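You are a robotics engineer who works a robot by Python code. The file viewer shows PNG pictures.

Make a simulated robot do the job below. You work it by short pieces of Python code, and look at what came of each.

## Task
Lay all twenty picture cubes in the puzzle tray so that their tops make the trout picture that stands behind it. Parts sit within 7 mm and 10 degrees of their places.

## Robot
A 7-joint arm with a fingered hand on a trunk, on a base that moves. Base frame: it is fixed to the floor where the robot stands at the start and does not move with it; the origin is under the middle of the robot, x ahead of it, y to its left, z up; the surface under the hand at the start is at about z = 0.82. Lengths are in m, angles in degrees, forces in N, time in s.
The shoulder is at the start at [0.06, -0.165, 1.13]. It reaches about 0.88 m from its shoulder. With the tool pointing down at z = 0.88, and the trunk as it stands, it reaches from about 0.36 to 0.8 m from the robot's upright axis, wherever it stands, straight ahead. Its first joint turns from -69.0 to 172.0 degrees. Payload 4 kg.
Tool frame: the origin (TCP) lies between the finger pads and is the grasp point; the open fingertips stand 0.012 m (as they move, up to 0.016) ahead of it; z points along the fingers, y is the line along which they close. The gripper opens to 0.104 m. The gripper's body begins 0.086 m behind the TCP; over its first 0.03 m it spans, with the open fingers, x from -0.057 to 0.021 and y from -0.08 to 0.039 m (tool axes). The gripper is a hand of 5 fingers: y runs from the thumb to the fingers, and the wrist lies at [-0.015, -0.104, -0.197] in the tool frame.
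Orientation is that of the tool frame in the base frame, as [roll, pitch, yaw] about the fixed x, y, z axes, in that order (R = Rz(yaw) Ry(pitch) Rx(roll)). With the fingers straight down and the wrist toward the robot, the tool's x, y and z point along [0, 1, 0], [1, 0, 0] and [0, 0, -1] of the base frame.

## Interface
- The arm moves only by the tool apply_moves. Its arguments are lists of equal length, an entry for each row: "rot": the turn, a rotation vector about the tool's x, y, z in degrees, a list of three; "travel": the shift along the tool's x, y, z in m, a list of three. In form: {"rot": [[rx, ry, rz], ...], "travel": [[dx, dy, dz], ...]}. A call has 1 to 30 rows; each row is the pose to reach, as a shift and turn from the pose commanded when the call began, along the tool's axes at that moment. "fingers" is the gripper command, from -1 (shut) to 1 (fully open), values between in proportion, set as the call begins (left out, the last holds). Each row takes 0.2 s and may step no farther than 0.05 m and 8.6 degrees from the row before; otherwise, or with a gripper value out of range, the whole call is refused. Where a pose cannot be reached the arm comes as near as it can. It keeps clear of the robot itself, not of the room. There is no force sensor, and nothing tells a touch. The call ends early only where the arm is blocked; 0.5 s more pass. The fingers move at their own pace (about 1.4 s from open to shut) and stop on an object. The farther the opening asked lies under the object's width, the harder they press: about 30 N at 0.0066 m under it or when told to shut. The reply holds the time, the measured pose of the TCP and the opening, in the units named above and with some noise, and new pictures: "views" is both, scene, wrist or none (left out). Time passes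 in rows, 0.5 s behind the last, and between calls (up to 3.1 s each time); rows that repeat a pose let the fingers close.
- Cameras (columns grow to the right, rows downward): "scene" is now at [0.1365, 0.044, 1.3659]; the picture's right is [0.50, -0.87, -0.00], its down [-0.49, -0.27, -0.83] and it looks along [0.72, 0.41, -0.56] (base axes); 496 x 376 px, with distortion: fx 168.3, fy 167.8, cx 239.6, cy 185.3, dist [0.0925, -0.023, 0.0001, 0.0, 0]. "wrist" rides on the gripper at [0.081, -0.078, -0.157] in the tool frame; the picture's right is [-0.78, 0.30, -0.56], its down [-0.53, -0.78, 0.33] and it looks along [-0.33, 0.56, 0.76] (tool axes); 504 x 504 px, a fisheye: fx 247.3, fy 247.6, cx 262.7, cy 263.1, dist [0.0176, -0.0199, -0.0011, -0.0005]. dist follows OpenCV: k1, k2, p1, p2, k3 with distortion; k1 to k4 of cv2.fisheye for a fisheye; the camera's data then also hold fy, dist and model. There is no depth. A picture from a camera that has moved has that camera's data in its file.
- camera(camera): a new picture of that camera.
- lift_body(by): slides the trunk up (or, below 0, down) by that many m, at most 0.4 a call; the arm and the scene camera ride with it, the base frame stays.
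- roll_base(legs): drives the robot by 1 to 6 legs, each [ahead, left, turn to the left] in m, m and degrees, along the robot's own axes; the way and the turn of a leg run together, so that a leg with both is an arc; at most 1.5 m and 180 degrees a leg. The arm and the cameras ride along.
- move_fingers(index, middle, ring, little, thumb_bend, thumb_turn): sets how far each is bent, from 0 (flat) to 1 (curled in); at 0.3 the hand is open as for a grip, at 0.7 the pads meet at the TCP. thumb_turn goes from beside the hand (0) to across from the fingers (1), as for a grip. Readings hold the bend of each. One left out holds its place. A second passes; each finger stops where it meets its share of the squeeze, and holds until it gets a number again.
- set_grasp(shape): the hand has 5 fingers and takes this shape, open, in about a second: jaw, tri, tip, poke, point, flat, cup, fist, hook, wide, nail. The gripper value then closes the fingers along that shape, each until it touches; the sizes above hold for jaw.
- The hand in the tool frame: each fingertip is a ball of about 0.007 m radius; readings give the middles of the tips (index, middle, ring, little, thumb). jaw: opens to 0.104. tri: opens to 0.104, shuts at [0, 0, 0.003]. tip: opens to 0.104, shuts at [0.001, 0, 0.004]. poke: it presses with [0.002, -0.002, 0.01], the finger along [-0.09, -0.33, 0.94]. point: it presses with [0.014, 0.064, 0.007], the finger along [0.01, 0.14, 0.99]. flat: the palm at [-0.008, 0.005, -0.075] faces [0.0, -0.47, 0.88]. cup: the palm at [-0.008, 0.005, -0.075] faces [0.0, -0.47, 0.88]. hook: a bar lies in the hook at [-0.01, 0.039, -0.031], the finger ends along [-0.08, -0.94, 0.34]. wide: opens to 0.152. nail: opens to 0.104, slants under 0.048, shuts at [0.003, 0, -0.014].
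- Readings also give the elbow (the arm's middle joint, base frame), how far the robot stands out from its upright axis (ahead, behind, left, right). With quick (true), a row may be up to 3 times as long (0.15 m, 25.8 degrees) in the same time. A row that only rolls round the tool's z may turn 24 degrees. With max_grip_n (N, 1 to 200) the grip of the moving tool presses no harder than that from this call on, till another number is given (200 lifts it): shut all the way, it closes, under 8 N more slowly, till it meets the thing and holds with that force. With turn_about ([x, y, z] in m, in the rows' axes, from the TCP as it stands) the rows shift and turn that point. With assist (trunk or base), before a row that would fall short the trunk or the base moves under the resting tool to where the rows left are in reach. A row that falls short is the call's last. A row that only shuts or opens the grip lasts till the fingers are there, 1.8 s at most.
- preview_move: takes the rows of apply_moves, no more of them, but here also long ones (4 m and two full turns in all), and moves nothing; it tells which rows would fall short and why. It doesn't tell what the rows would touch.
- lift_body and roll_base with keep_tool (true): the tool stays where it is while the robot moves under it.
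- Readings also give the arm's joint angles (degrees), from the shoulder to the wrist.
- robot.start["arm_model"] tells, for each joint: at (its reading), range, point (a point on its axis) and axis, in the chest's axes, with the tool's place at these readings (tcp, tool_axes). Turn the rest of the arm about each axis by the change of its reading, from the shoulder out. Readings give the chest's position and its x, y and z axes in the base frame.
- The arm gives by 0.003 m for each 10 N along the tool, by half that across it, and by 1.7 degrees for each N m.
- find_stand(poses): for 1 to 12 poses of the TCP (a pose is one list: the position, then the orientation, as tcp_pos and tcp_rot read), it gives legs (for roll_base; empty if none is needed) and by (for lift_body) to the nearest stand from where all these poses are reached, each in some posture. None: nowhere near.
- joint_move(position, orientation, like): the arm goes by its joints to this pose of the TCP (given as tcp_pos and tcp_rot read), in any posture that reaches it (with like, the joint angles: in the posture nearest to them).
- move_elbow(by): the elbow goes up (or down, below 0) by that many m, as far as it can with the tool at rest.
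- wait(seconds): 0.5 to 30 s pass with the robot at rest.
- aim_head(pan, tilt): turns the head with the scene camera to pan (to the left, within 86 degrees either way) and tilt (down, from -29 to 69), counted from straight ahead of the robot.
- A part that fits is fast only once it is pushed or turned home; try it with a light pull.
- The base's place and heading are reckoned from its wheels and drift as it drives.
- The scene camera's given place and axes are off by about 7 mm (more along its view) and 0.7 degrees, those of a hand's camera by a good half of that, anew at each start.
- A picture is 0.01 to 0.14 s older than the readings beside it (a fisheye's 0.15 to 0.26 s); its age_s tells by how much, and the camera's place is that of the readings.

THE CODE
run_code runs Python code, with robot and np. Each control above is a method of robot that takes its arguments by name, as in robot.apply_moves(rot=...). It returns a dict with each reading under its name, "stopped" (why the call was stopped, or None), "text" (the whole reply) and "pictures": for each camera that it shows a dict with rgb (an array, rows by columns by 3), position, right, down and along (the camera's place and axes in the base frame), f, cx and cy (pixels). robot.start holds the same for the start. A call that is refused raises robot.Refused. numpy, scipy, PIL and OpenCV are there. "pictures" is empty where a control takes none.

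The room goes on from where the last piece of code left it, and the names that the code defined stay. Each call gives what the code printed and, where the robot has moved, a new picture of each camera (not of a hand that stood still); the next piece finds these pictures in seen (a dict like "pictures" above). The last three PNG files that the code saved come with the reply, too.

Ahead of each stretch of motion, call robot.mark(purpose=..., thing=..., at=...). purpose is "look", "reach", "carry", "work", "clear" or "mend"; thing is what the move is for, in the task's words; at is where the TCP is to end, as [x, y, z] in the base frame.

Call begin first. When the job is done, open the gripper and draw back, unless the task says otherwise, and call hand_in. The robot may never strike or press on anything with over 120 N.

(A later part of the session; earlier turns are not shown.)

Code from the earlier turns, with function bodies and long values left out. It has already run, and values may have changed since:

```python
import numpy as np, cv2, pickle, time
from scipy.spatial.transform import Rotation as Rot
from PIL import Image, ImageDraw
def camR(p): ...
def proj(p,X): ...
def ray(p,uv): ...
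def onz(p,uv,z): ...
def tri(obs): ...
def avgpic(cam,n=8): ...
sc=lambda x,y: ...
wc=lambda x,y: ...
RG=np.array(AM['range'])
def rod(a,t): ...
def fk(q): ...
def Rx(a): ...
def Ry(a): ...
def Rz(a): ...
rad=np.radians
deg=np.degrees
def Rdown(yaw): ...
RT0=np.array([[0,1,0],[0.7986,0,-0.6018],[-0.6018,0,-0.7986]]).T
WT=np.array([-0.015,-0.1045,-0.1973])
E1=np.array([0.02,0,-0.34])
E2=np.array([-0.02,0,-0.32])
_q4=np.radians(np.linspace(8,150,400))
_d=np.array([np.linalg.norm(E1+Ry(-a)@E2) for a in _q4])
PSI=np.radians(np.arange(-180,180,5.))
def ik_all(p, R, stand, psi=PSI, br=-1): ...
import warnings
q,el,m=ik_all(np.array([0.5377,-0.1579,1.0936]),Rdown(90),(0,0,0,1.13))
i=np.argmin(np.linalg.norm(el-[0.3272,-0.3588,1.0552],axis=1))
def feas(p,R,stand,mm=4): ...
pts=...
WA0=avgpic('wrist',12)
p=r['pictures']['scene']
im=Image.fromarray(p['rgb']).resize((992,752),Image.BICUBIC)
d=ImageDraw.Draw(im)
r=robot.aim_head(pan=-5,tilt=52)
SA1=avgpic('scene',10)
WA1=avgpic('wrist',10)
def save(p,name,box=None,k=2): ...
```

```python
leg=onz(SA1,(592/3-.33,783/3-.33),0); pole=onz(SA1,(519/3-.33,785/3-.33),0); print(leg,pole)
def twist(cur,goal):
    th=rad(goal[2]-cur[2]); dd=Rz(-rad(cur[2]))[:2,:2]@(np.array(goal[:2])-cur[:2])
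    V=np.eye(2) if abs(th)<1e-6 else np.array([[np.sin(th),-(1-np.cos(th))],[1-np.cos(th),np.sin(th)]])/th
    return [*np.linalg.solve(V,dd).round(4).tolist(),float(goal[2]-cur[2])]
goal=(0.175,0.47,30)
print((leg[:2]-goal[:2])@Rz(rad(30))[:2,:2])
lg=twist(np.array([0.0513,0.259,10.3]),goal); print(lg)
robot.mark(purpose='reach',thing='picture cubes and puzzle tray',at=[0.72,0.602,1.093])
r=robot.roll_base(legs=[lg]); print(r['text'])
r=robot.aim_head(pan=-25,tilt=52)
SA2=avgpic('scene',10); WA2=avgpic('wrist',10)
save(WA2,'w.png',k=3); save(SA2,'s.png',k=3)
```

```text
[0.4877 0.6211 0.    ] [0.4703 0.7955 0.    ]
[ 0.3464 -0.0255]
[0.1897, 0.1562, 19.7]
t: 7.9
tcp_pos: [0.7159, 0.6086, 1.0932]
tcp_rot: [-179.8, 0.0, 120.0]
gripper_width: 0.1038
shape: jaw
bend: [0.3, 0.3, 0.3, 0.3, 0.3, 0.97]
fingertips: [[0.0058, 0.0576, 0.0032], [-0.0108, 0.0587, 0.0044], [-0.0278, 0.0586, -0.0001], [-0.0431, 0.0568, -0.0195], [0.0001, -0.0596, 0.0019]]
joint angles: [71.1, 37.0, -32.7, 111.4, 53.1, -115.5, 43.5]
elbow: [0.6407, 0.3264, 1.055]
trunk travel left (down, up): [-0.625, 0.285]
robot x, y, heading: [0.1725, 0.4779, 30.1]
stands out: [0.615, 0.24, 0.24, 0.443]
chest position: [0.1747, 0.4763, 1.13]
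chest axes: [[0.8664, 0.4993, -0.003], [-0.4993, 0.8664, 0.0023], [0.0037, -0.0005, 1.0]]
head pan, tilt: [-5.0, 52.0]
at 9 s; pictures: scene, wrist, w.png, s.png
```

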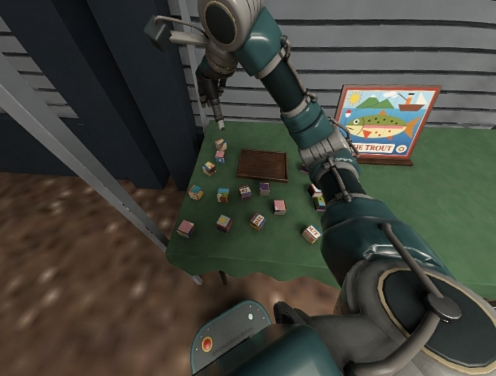

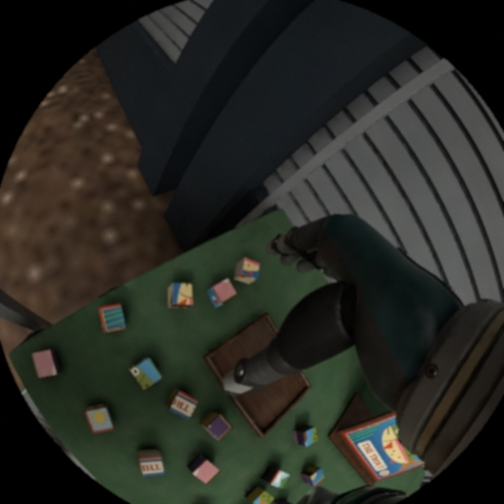

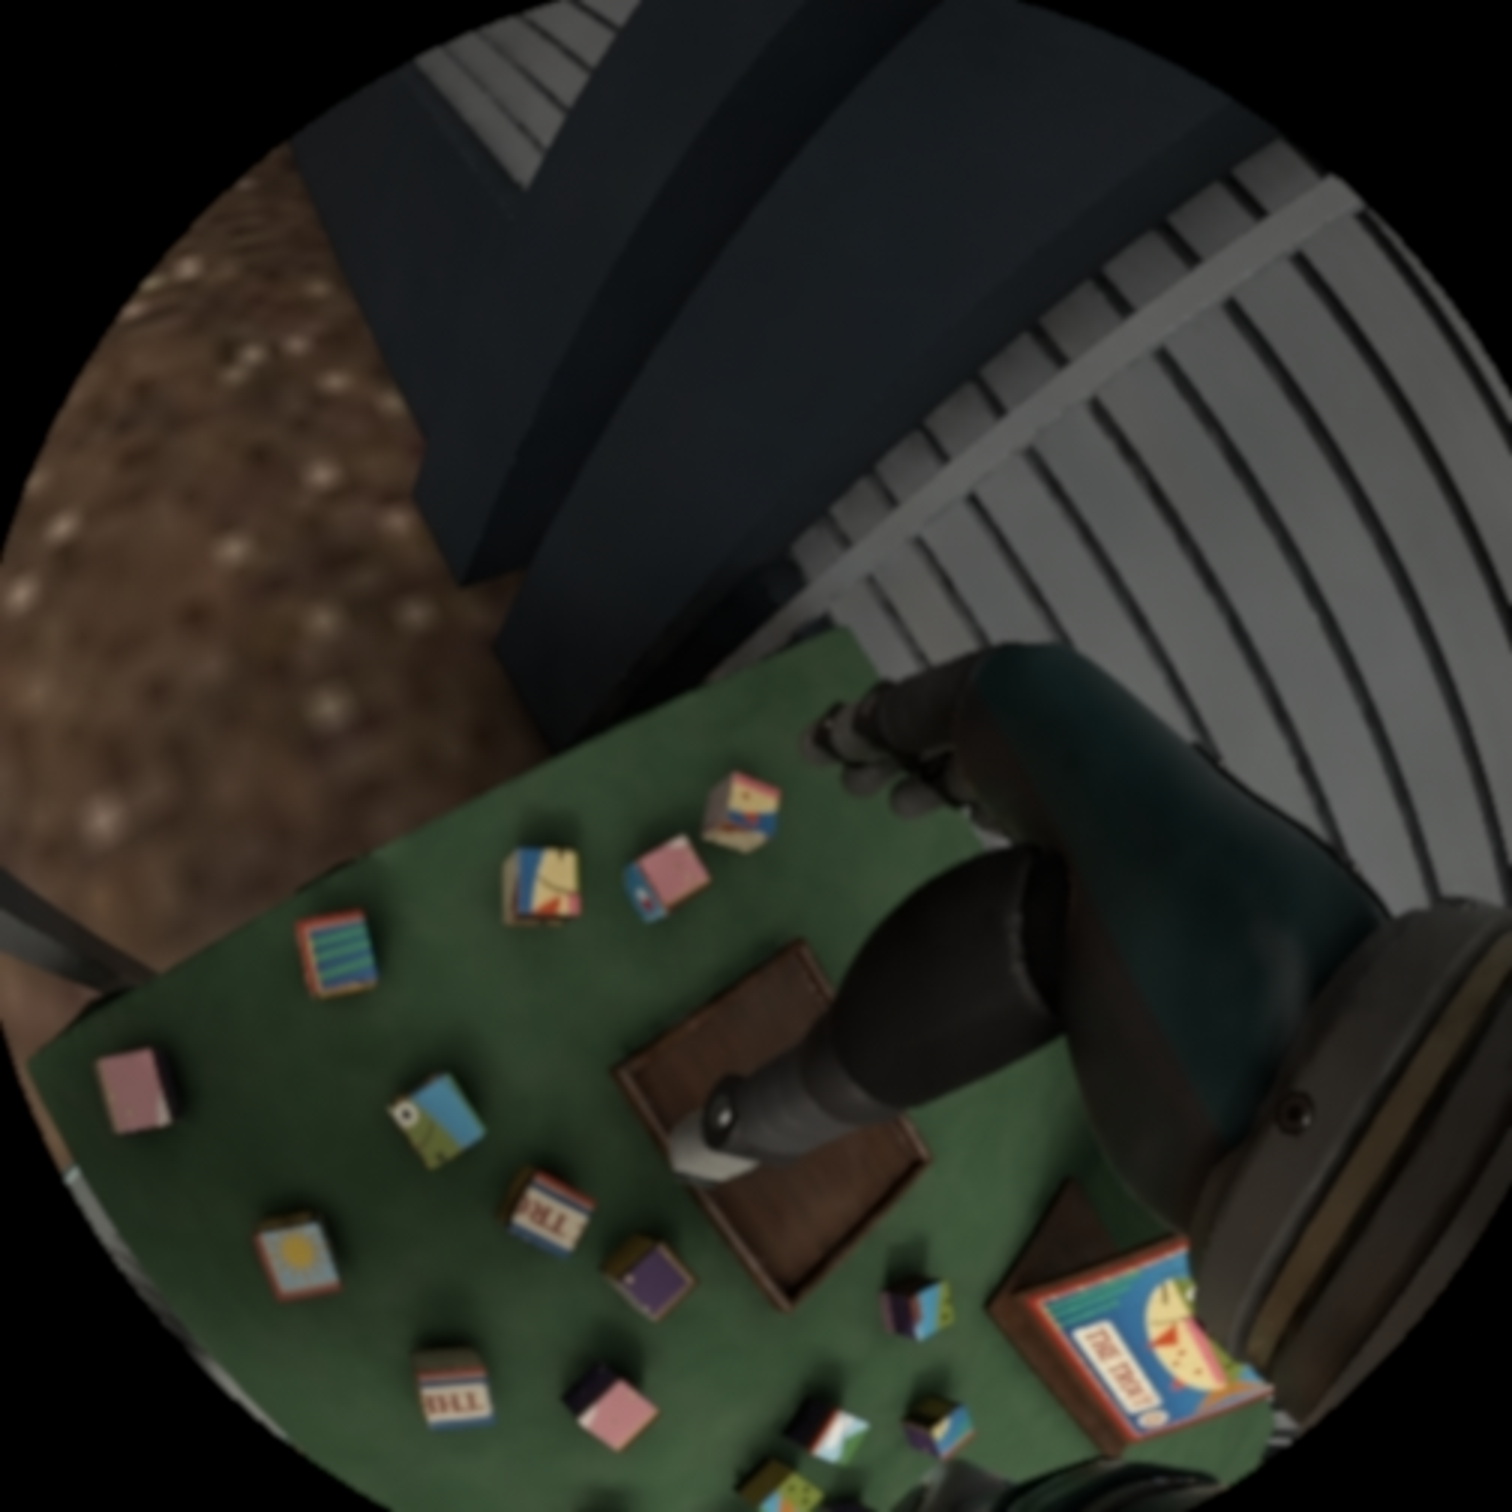

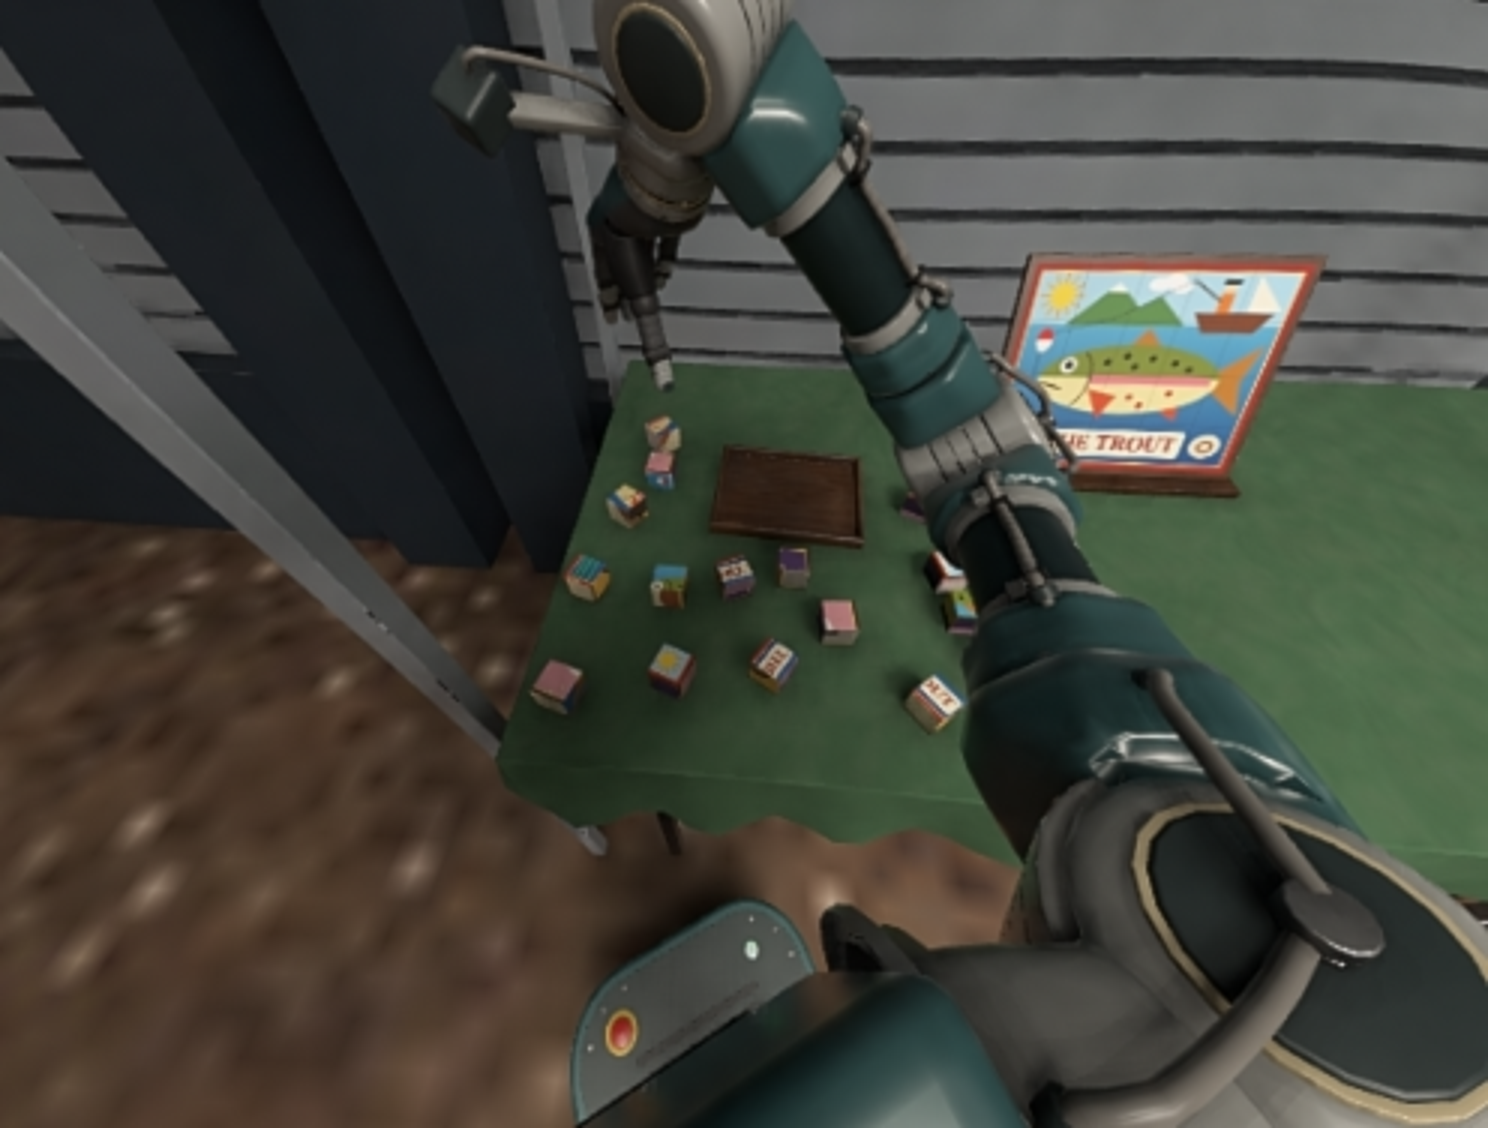

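```python
def samp(p,uv,img=None,interp=cv2.INTER_CUBIC):
    img=p['rgb'] if img is None else img
    return cv2.remap(np.asarray(img,np.float32),uv[...,0].astype(np.float32),uv[...,1].astype(np.float32),interp)
def u8(a): return np.clip(a,0,255).astype(np.uint8)
def rectify(p,c4,W,H):
    v=ray(p,np.array(c4,float)); m=v.mean(0); m/=np.linalg.norm(m); a=np.cross(m,[0,0,1.]); a/=np.linalg.norm(a); b=np.cross(m,a); B=np.stack([a,b,m],1)
    n=v@B; n=n[:,:2]/n[:,2:]
    Hm=cv2.getPerspectiveTransform(np.float32([[0,0],[W,0],[W,H],[0,H]]),np.float32(n))
    g=np.stack(np.meshgrid(np.arange(W)+.5,np.arange(H)+.5),-1); h=np.concatenate([g,np.ones((H,W,1))],-1)@Hm.T
    h=h/h[...,2:]; return samp(p,proj(p,p['position']+h@B.T))
c4=[wc(791,76),wc(1219,368),wc(947,691),wc(541,407)]
REFW=rectify(WA0,c4,750,600)
im=Image.fromarray(u8(REFW)).resize((1250,1000),Image.BICUBIC); d=ImageDraw.Draw(im)
for i in range(1,5): d.line([(250*i,0),(250*i,30)],fill='white'); d.line([(250*i,970),(250*i,1000)],fill='white')
for i in range(1,4): d.line([(0,250*i),(30,250*i)],fill='white'); d.line([(1220,250*i),(1250,250*i)],fill='white')
im.save('ref.png')
def topview(p,x0,x1,y0,y1,z,res=0.0005):
    xs=np.arange(x1,x0,-res); ys=np.arange(y1,y0,-res)
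    Y,X=np.meshgrid(ys,xs); return samp(p,proj(p,np.stack([X,Y,np.full_like(X,z)],-1)))
Image.fromarray(u8(topview(WA1,0.45,0.98,0.0,0.76,0.848)*1.2)).save('t1.png')
Image.fromarray(u8(topview(WA2,0.45,0.98,0.0,0.76,0.848)*1.3)).save('t2.png')
```

```text
at 9 s; pictures: ref.png, t1.png, t2.png
```

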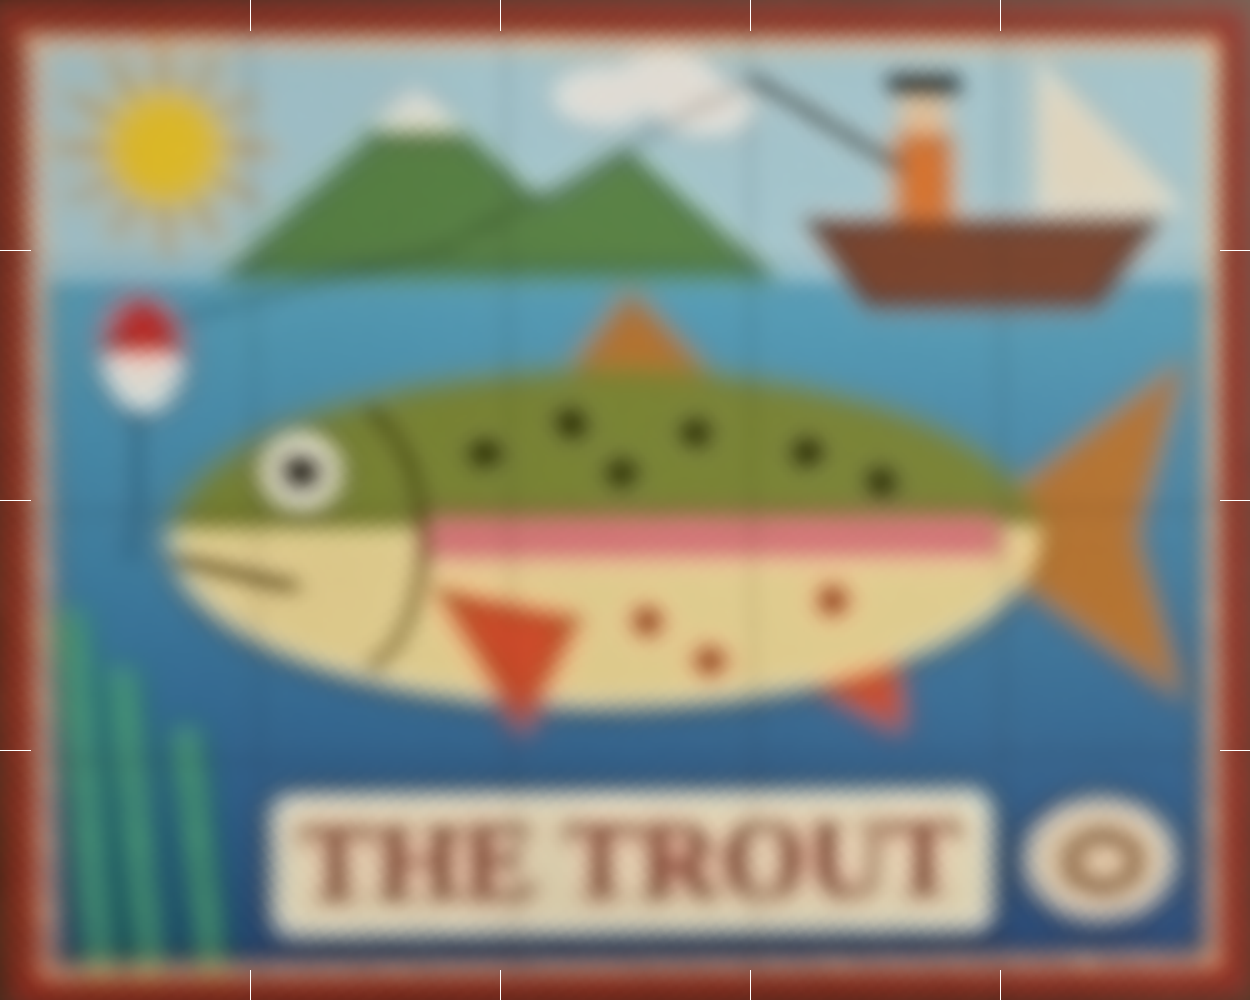

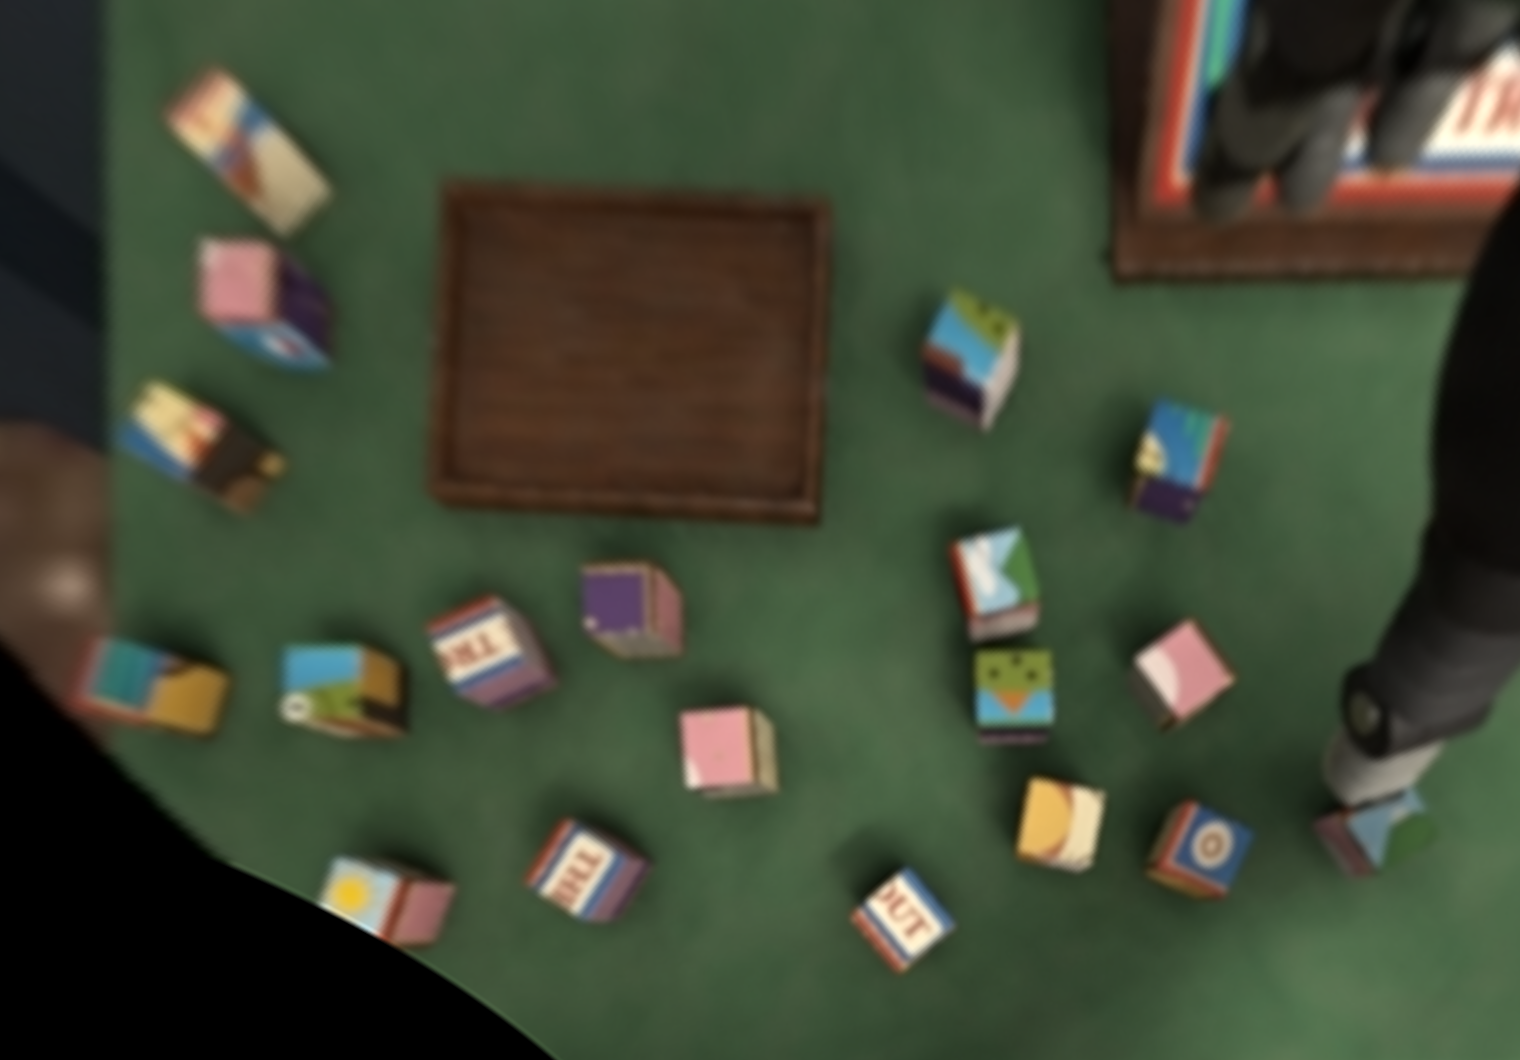

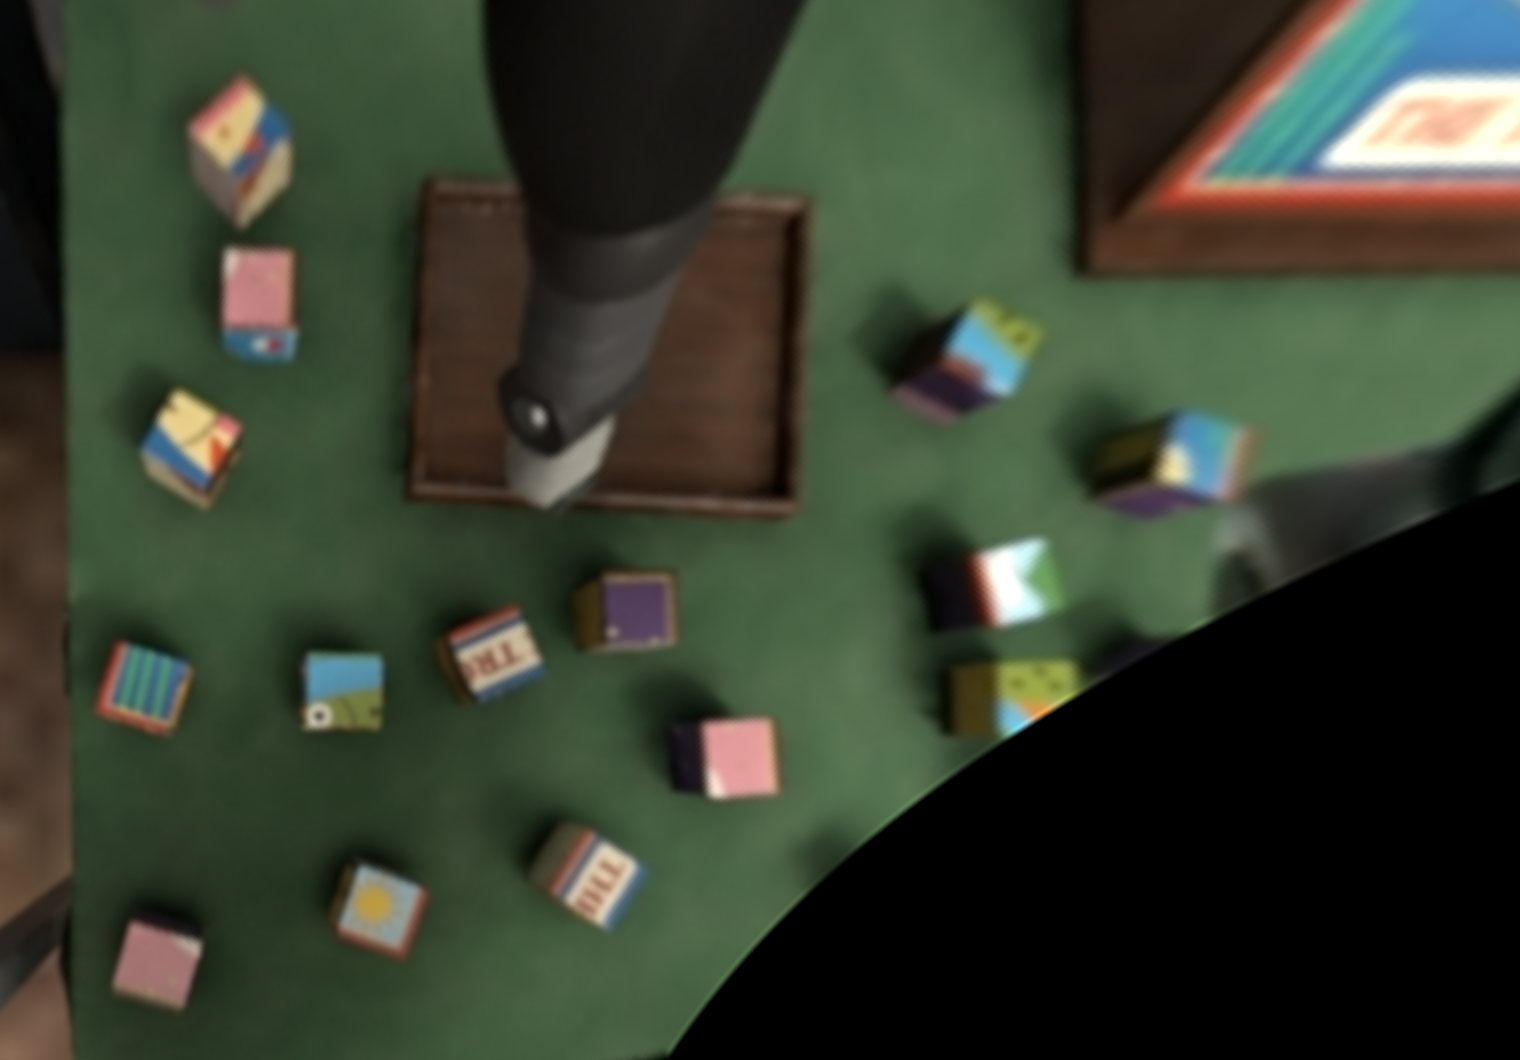

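```python
import os, scipy; print(os.cpu_count(), scipy.__version__, cv2.__version__)
try:
    import matplotlib; print('mpl ok')
except Exception as e: print(e)
from scipy import ndimage as ndi
from scipy.optimize import least_squares, minimize
class PlaneMap:
    def __init__(s,p,c4,q4):
        s.p=p; v=ray(p,np.array(c4,float)); m=v.mean(0); m/=np.linalg.norm(m); a=np.cross(m,[0,0,1.]); a/=np.linalg.norm(a); b=np.cross(m,a); s.B=np.stack([a,b,m],1)
        n=v@s.B; n=n[:,:2]/n[:,2:]
        s.H=cv2.getPerspectiveTransform(np.float32(q4),np.float32(n))
    def fwd(s,g):
        h=np.concatenate([g,np.ones(g.shape[:-1]+(1,))],-1)@s.H.T; h=h/h[...,2:]; return proj(s.p,s.p['position']+h@s.B.T)
    def inv(s,uv):
        n=ray(s.p,uv)@s.B; h=n@np.linalg.inv(s.H).T; return h[...,:2]/h[...,2:]
Q4=[[0,0],[5,0],[5,4],[0,4]]
pm=PlaneMap(WA0,c4,Q4)
gx=np.arange(-.3,5.3,.005); gy=np.arange(-.3,4.3,.005); G=np.stack(np.meshgrid(gx,gy),-1)
A=samp(WA0,pm.fwd(G)); L=np.log(A.mean(2))
Image.fromarray(u8(A*1.2)).save('ref.png')
hp=np.clip((ndi.gaussian_filter(L,2)-ndi.gaussian_filter(L,14))*2500+128,0,255)
Image.fromarray(u8(hp)).save('hp.png')
```

```text
2 1.16.1 4.12.0
No module named 'matplotlib'
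at 9 s; pictures: ref.png, hp.png
```

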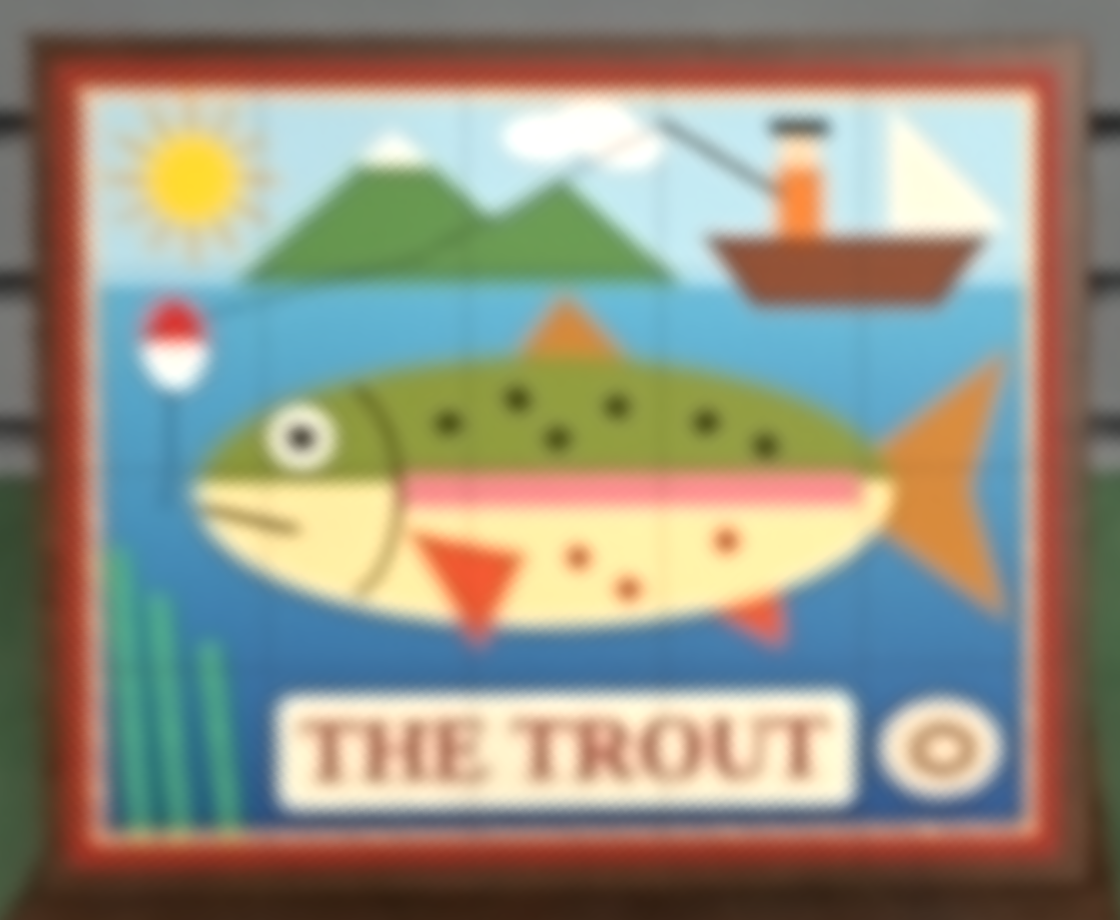

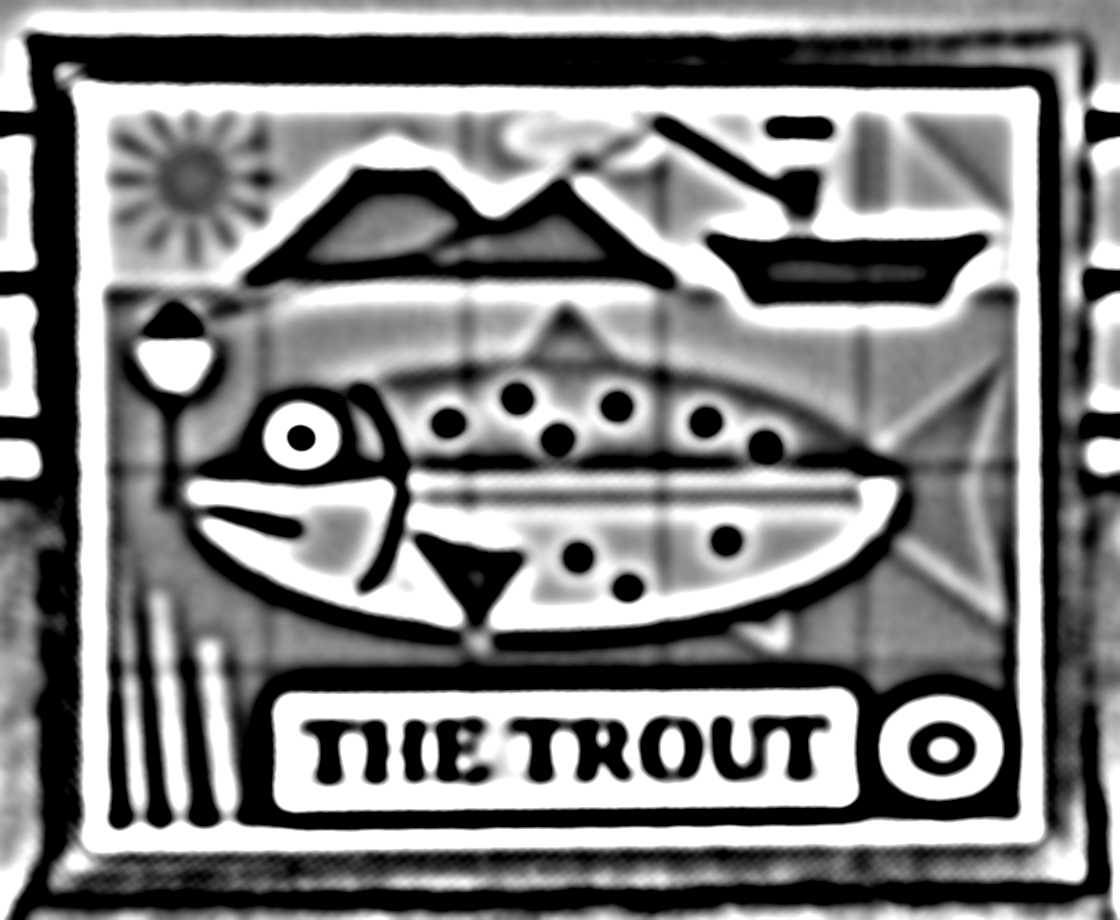

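```python
def peak(prof,i0,w,sign=1):
    a=sign*prof[i0-w:i0+w+1]; k=np.argmax(a); k=min(max(k,1),len(a)-2)
    return i0-w+k+0.5*(a[k-1]-a[k+1])/(a[k-1]-2*a[k]+a[k+1])
Rch=ndi.gaussian_filter(A[...,0],2); Gs=ndi.gaussian_filter(L,2)-ndi.gaussian_filter(L,14)
obs=[]
for y in range(300,800,40):
    obs.append(('x','L',peak(Rch[y-10:y+10].mean(0),93,12),y)); 
    if not 330<y<390 and not 580<y<640 and y<700: obs.append(('x','R',peak(Rch[y-10:y+10].mean(0),1028,12),y))
for x in range(260,860,40):
    obs.append(('y','B',x,peak(Rch[:,x-10:x+10].mean(1),836,12)))
for x in [300,340,440,480,700,740,850,980]:
    obs.append(('y','T',x,peak(Rch[:,x-10:x+10].mean(1),95,12)))
for y in [130,170,200,240]:
    obs.append(('x','Ls',peak(Rch[y-10:y+10].mean(0),89,12),y)) if y in(130,240) else None
    obs.append(('x','Rs',peak(Rch[y-10:y+10].mean(0),1028,12),y)) if y<200 else None
for k,x,y in [(1,266,350),(1,268,620),(1,268,645),(2,467,130),(2,467,320),(2,467,345),(3,661,200),(3,663,320),(3,663,420),(3,663,550),(3,663,655),(4,863,345),(4,863,380),(4,863,600),(4,863,635)]:
    obs.append(('x',k,peak(Gs[y-10:y+10].mean(0),x,10,-1),y))
for k,x,y in [(2,135,466),(2,940,466),(2,1000,466),(3,240,662),(3,900,662),(3,980,662)]:
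    obs.append(('y',k,x,peak(Gs[:,x-8:x+8].mean(1),y,10,-1)))
P=np.array([[o[2],o[3]] for o in obs])*.005-.3
def hres(z):
    Hh=np.append(z[:8],1).reshape(3,3); h=np.c_[P,np.ones(len(P))]@Hh.T; h=h[:,:2]/h[:,2:]
    d,e=z[8],z[9]
    t={'L':d,'R':5-d,'B':4-d,'T':e,'Ls':e,'Rs':5-e}
    return np.array([h[i,0 if o[0]=='x' else 1]-t.get(o[1],o[1]) for i,o in enumerate(obs)])
s_=least_squares(hres,[1,0,0,0,1,0,0,0,.13,.13],loss='soft_l1',f_scale=.005); print(s_.x, np.round(s_.fun*200,1))
Hh=np.append(s_.x[:8],1).reshape(3,3); pm.H=pm.H@np.linalg.inv(Hh)
# blur: shutter-free edge = horizon / boat top / sign edge
from scipy.special import erf
for (a,b,n) in [((1.6,3.05),(1.6,3.28),0),((3.8,1.1),(3.8,1.4),0),((2.3,2.7),(2.3,3.05),0),((1.9,0.95),(1.9,1.3),0)]:
    g=np.linspace(a,b,60)[None]+np.linspace(0,.2,8)[:,None,None]*np.array([1,0]); uv=pm.fwd(g); pr=samp(WA0,uv).mean(0)
    nrm=uv[-1,30]-uv[0,30]; nrm=np.array([-nrm[1],nrm[0]])/np.linalg.norm(nrm); t=(uv[4]-uv[4,0])@nrm; t=np.abs(t)
    c=np.argmax(np.ptp(pr,axis=0)); f=least_squares(lambda z:z[0]+z[1]*erf((t-z[2])/z[3]/2**.5)-pr[:,c],[pr[:,c].mean(),(pr[-1,c]-pr[0,c])/2,t.mean(),1.2]); print(f.x,np.abs(f.fun).max())
```

```text
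[ 0.986  -0.0118  0.0022 -0.003   0.9873 -0.0282 -0.0031 -0.0026  0.1163  0.1512] [ 0.5 -1.  -0.1 -0.2  0.3 -0.5 -0.   0.4 -0.4  0.6 -0.4  0.1 -0.1  1.  -0.3 -0.7  1.1 -0.5  0.2 -0.   0.4 -0.   0.2 -0.5 -0.4  0.  -0.4 -0.1  0.  -0.1  0.2
 -0.4 -1.1 -0.7 -0.6  0.  -0.4 -0.1 -0.6 -0.2 -0.3 -0.2 -0.1  0.7 -0.5 -0.5  0.2 -0.7  1.5  1.   2.5  1.7  1.5 -2.7 -2.  -3.4 -2.1 -2.2  0.3  0.9  1.1 -0.4
  1.6  1.6  0.7  2.3  0.6  1.7]
[131.5993  78.9448   2.2404   0.9656] 14.154383382423248
[111.7133  64.7093   2.4005   1.2802] 1.1373060415322698
[137.3256 -84.3202   2.9026   1.2025] 1.1595548573417886
[121.2607  53.0498   3.2271   1.2622] 1.1495449629934171
at 9 s; pictures: none, as the robot has not moved
```

```python
def deconv(img,sig=1.22,k=3,lam=0.6,it=250,eps=1.5):
    img=np.asarray(img,np.float32); h,w,_=img.shape
    x0=cv2.resize(img,(w*k,h*k),interpolation=cv2.INTER_CUBIC); o=k//2
    def f(x):
        x=x.reshape(x0.shape).astype(np.float32)
        b=cv2.GaussianBlur(x,(0,0),sig*k); r=b[o::k,o::k]-img
        up=np.zeros_like(x); up[o::k,o::k]=r; g=cv2.GaussianBlur(up,(0,0),sig*k)
        dx=np.zeros_like(x); dy=np.zeros_like(x); dx[:,:-1]=np.diff(x,axis=1); dy[:-1]=np.diff(x,axis=0)
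        n=np.sqrt((dx**2+dy**2).sum(2,keepdims=True)+eps**2); l=lam/k
        px=dx/n; py=dy/n; tv=-px-py; tv[:,1:]+=px[:,:-1]; tv[1:]+=py[:-1]
        return 0.5*float((r.astype(float)**2).sum())+l*float(n.astype(float).sum()),(g+l*tv).ravel().astype(float)
    s=minimize(f,x0.ravel().astype(float),jac=True,method='L-BFGS-B',options=dict(maxiter=it,maxcor=6))
    return s.x.reshape(x0.shape).astype(np.float32)
t0=time.time()
D=deconv(WA0['rgb'][25:205,125:315],lam=0.35,it=120); print(time.time()-t0)
NT=64
g=np.stack(np.meshgrid((np.arange(5*NT)+.5)/NT,(np.arange(4*NT)+.5)/NT),-1)
uv=(pm.fwd(g)-[125,25])*3+1
REF=samp(None,uv,img=D)
Image.fromarray(u8(REF*1.15)).resize((1280,1024),Image.BICUBIC).save('ref.png')
```

```text
17.913861513137817
at 9 s; pictures: ref.png
```

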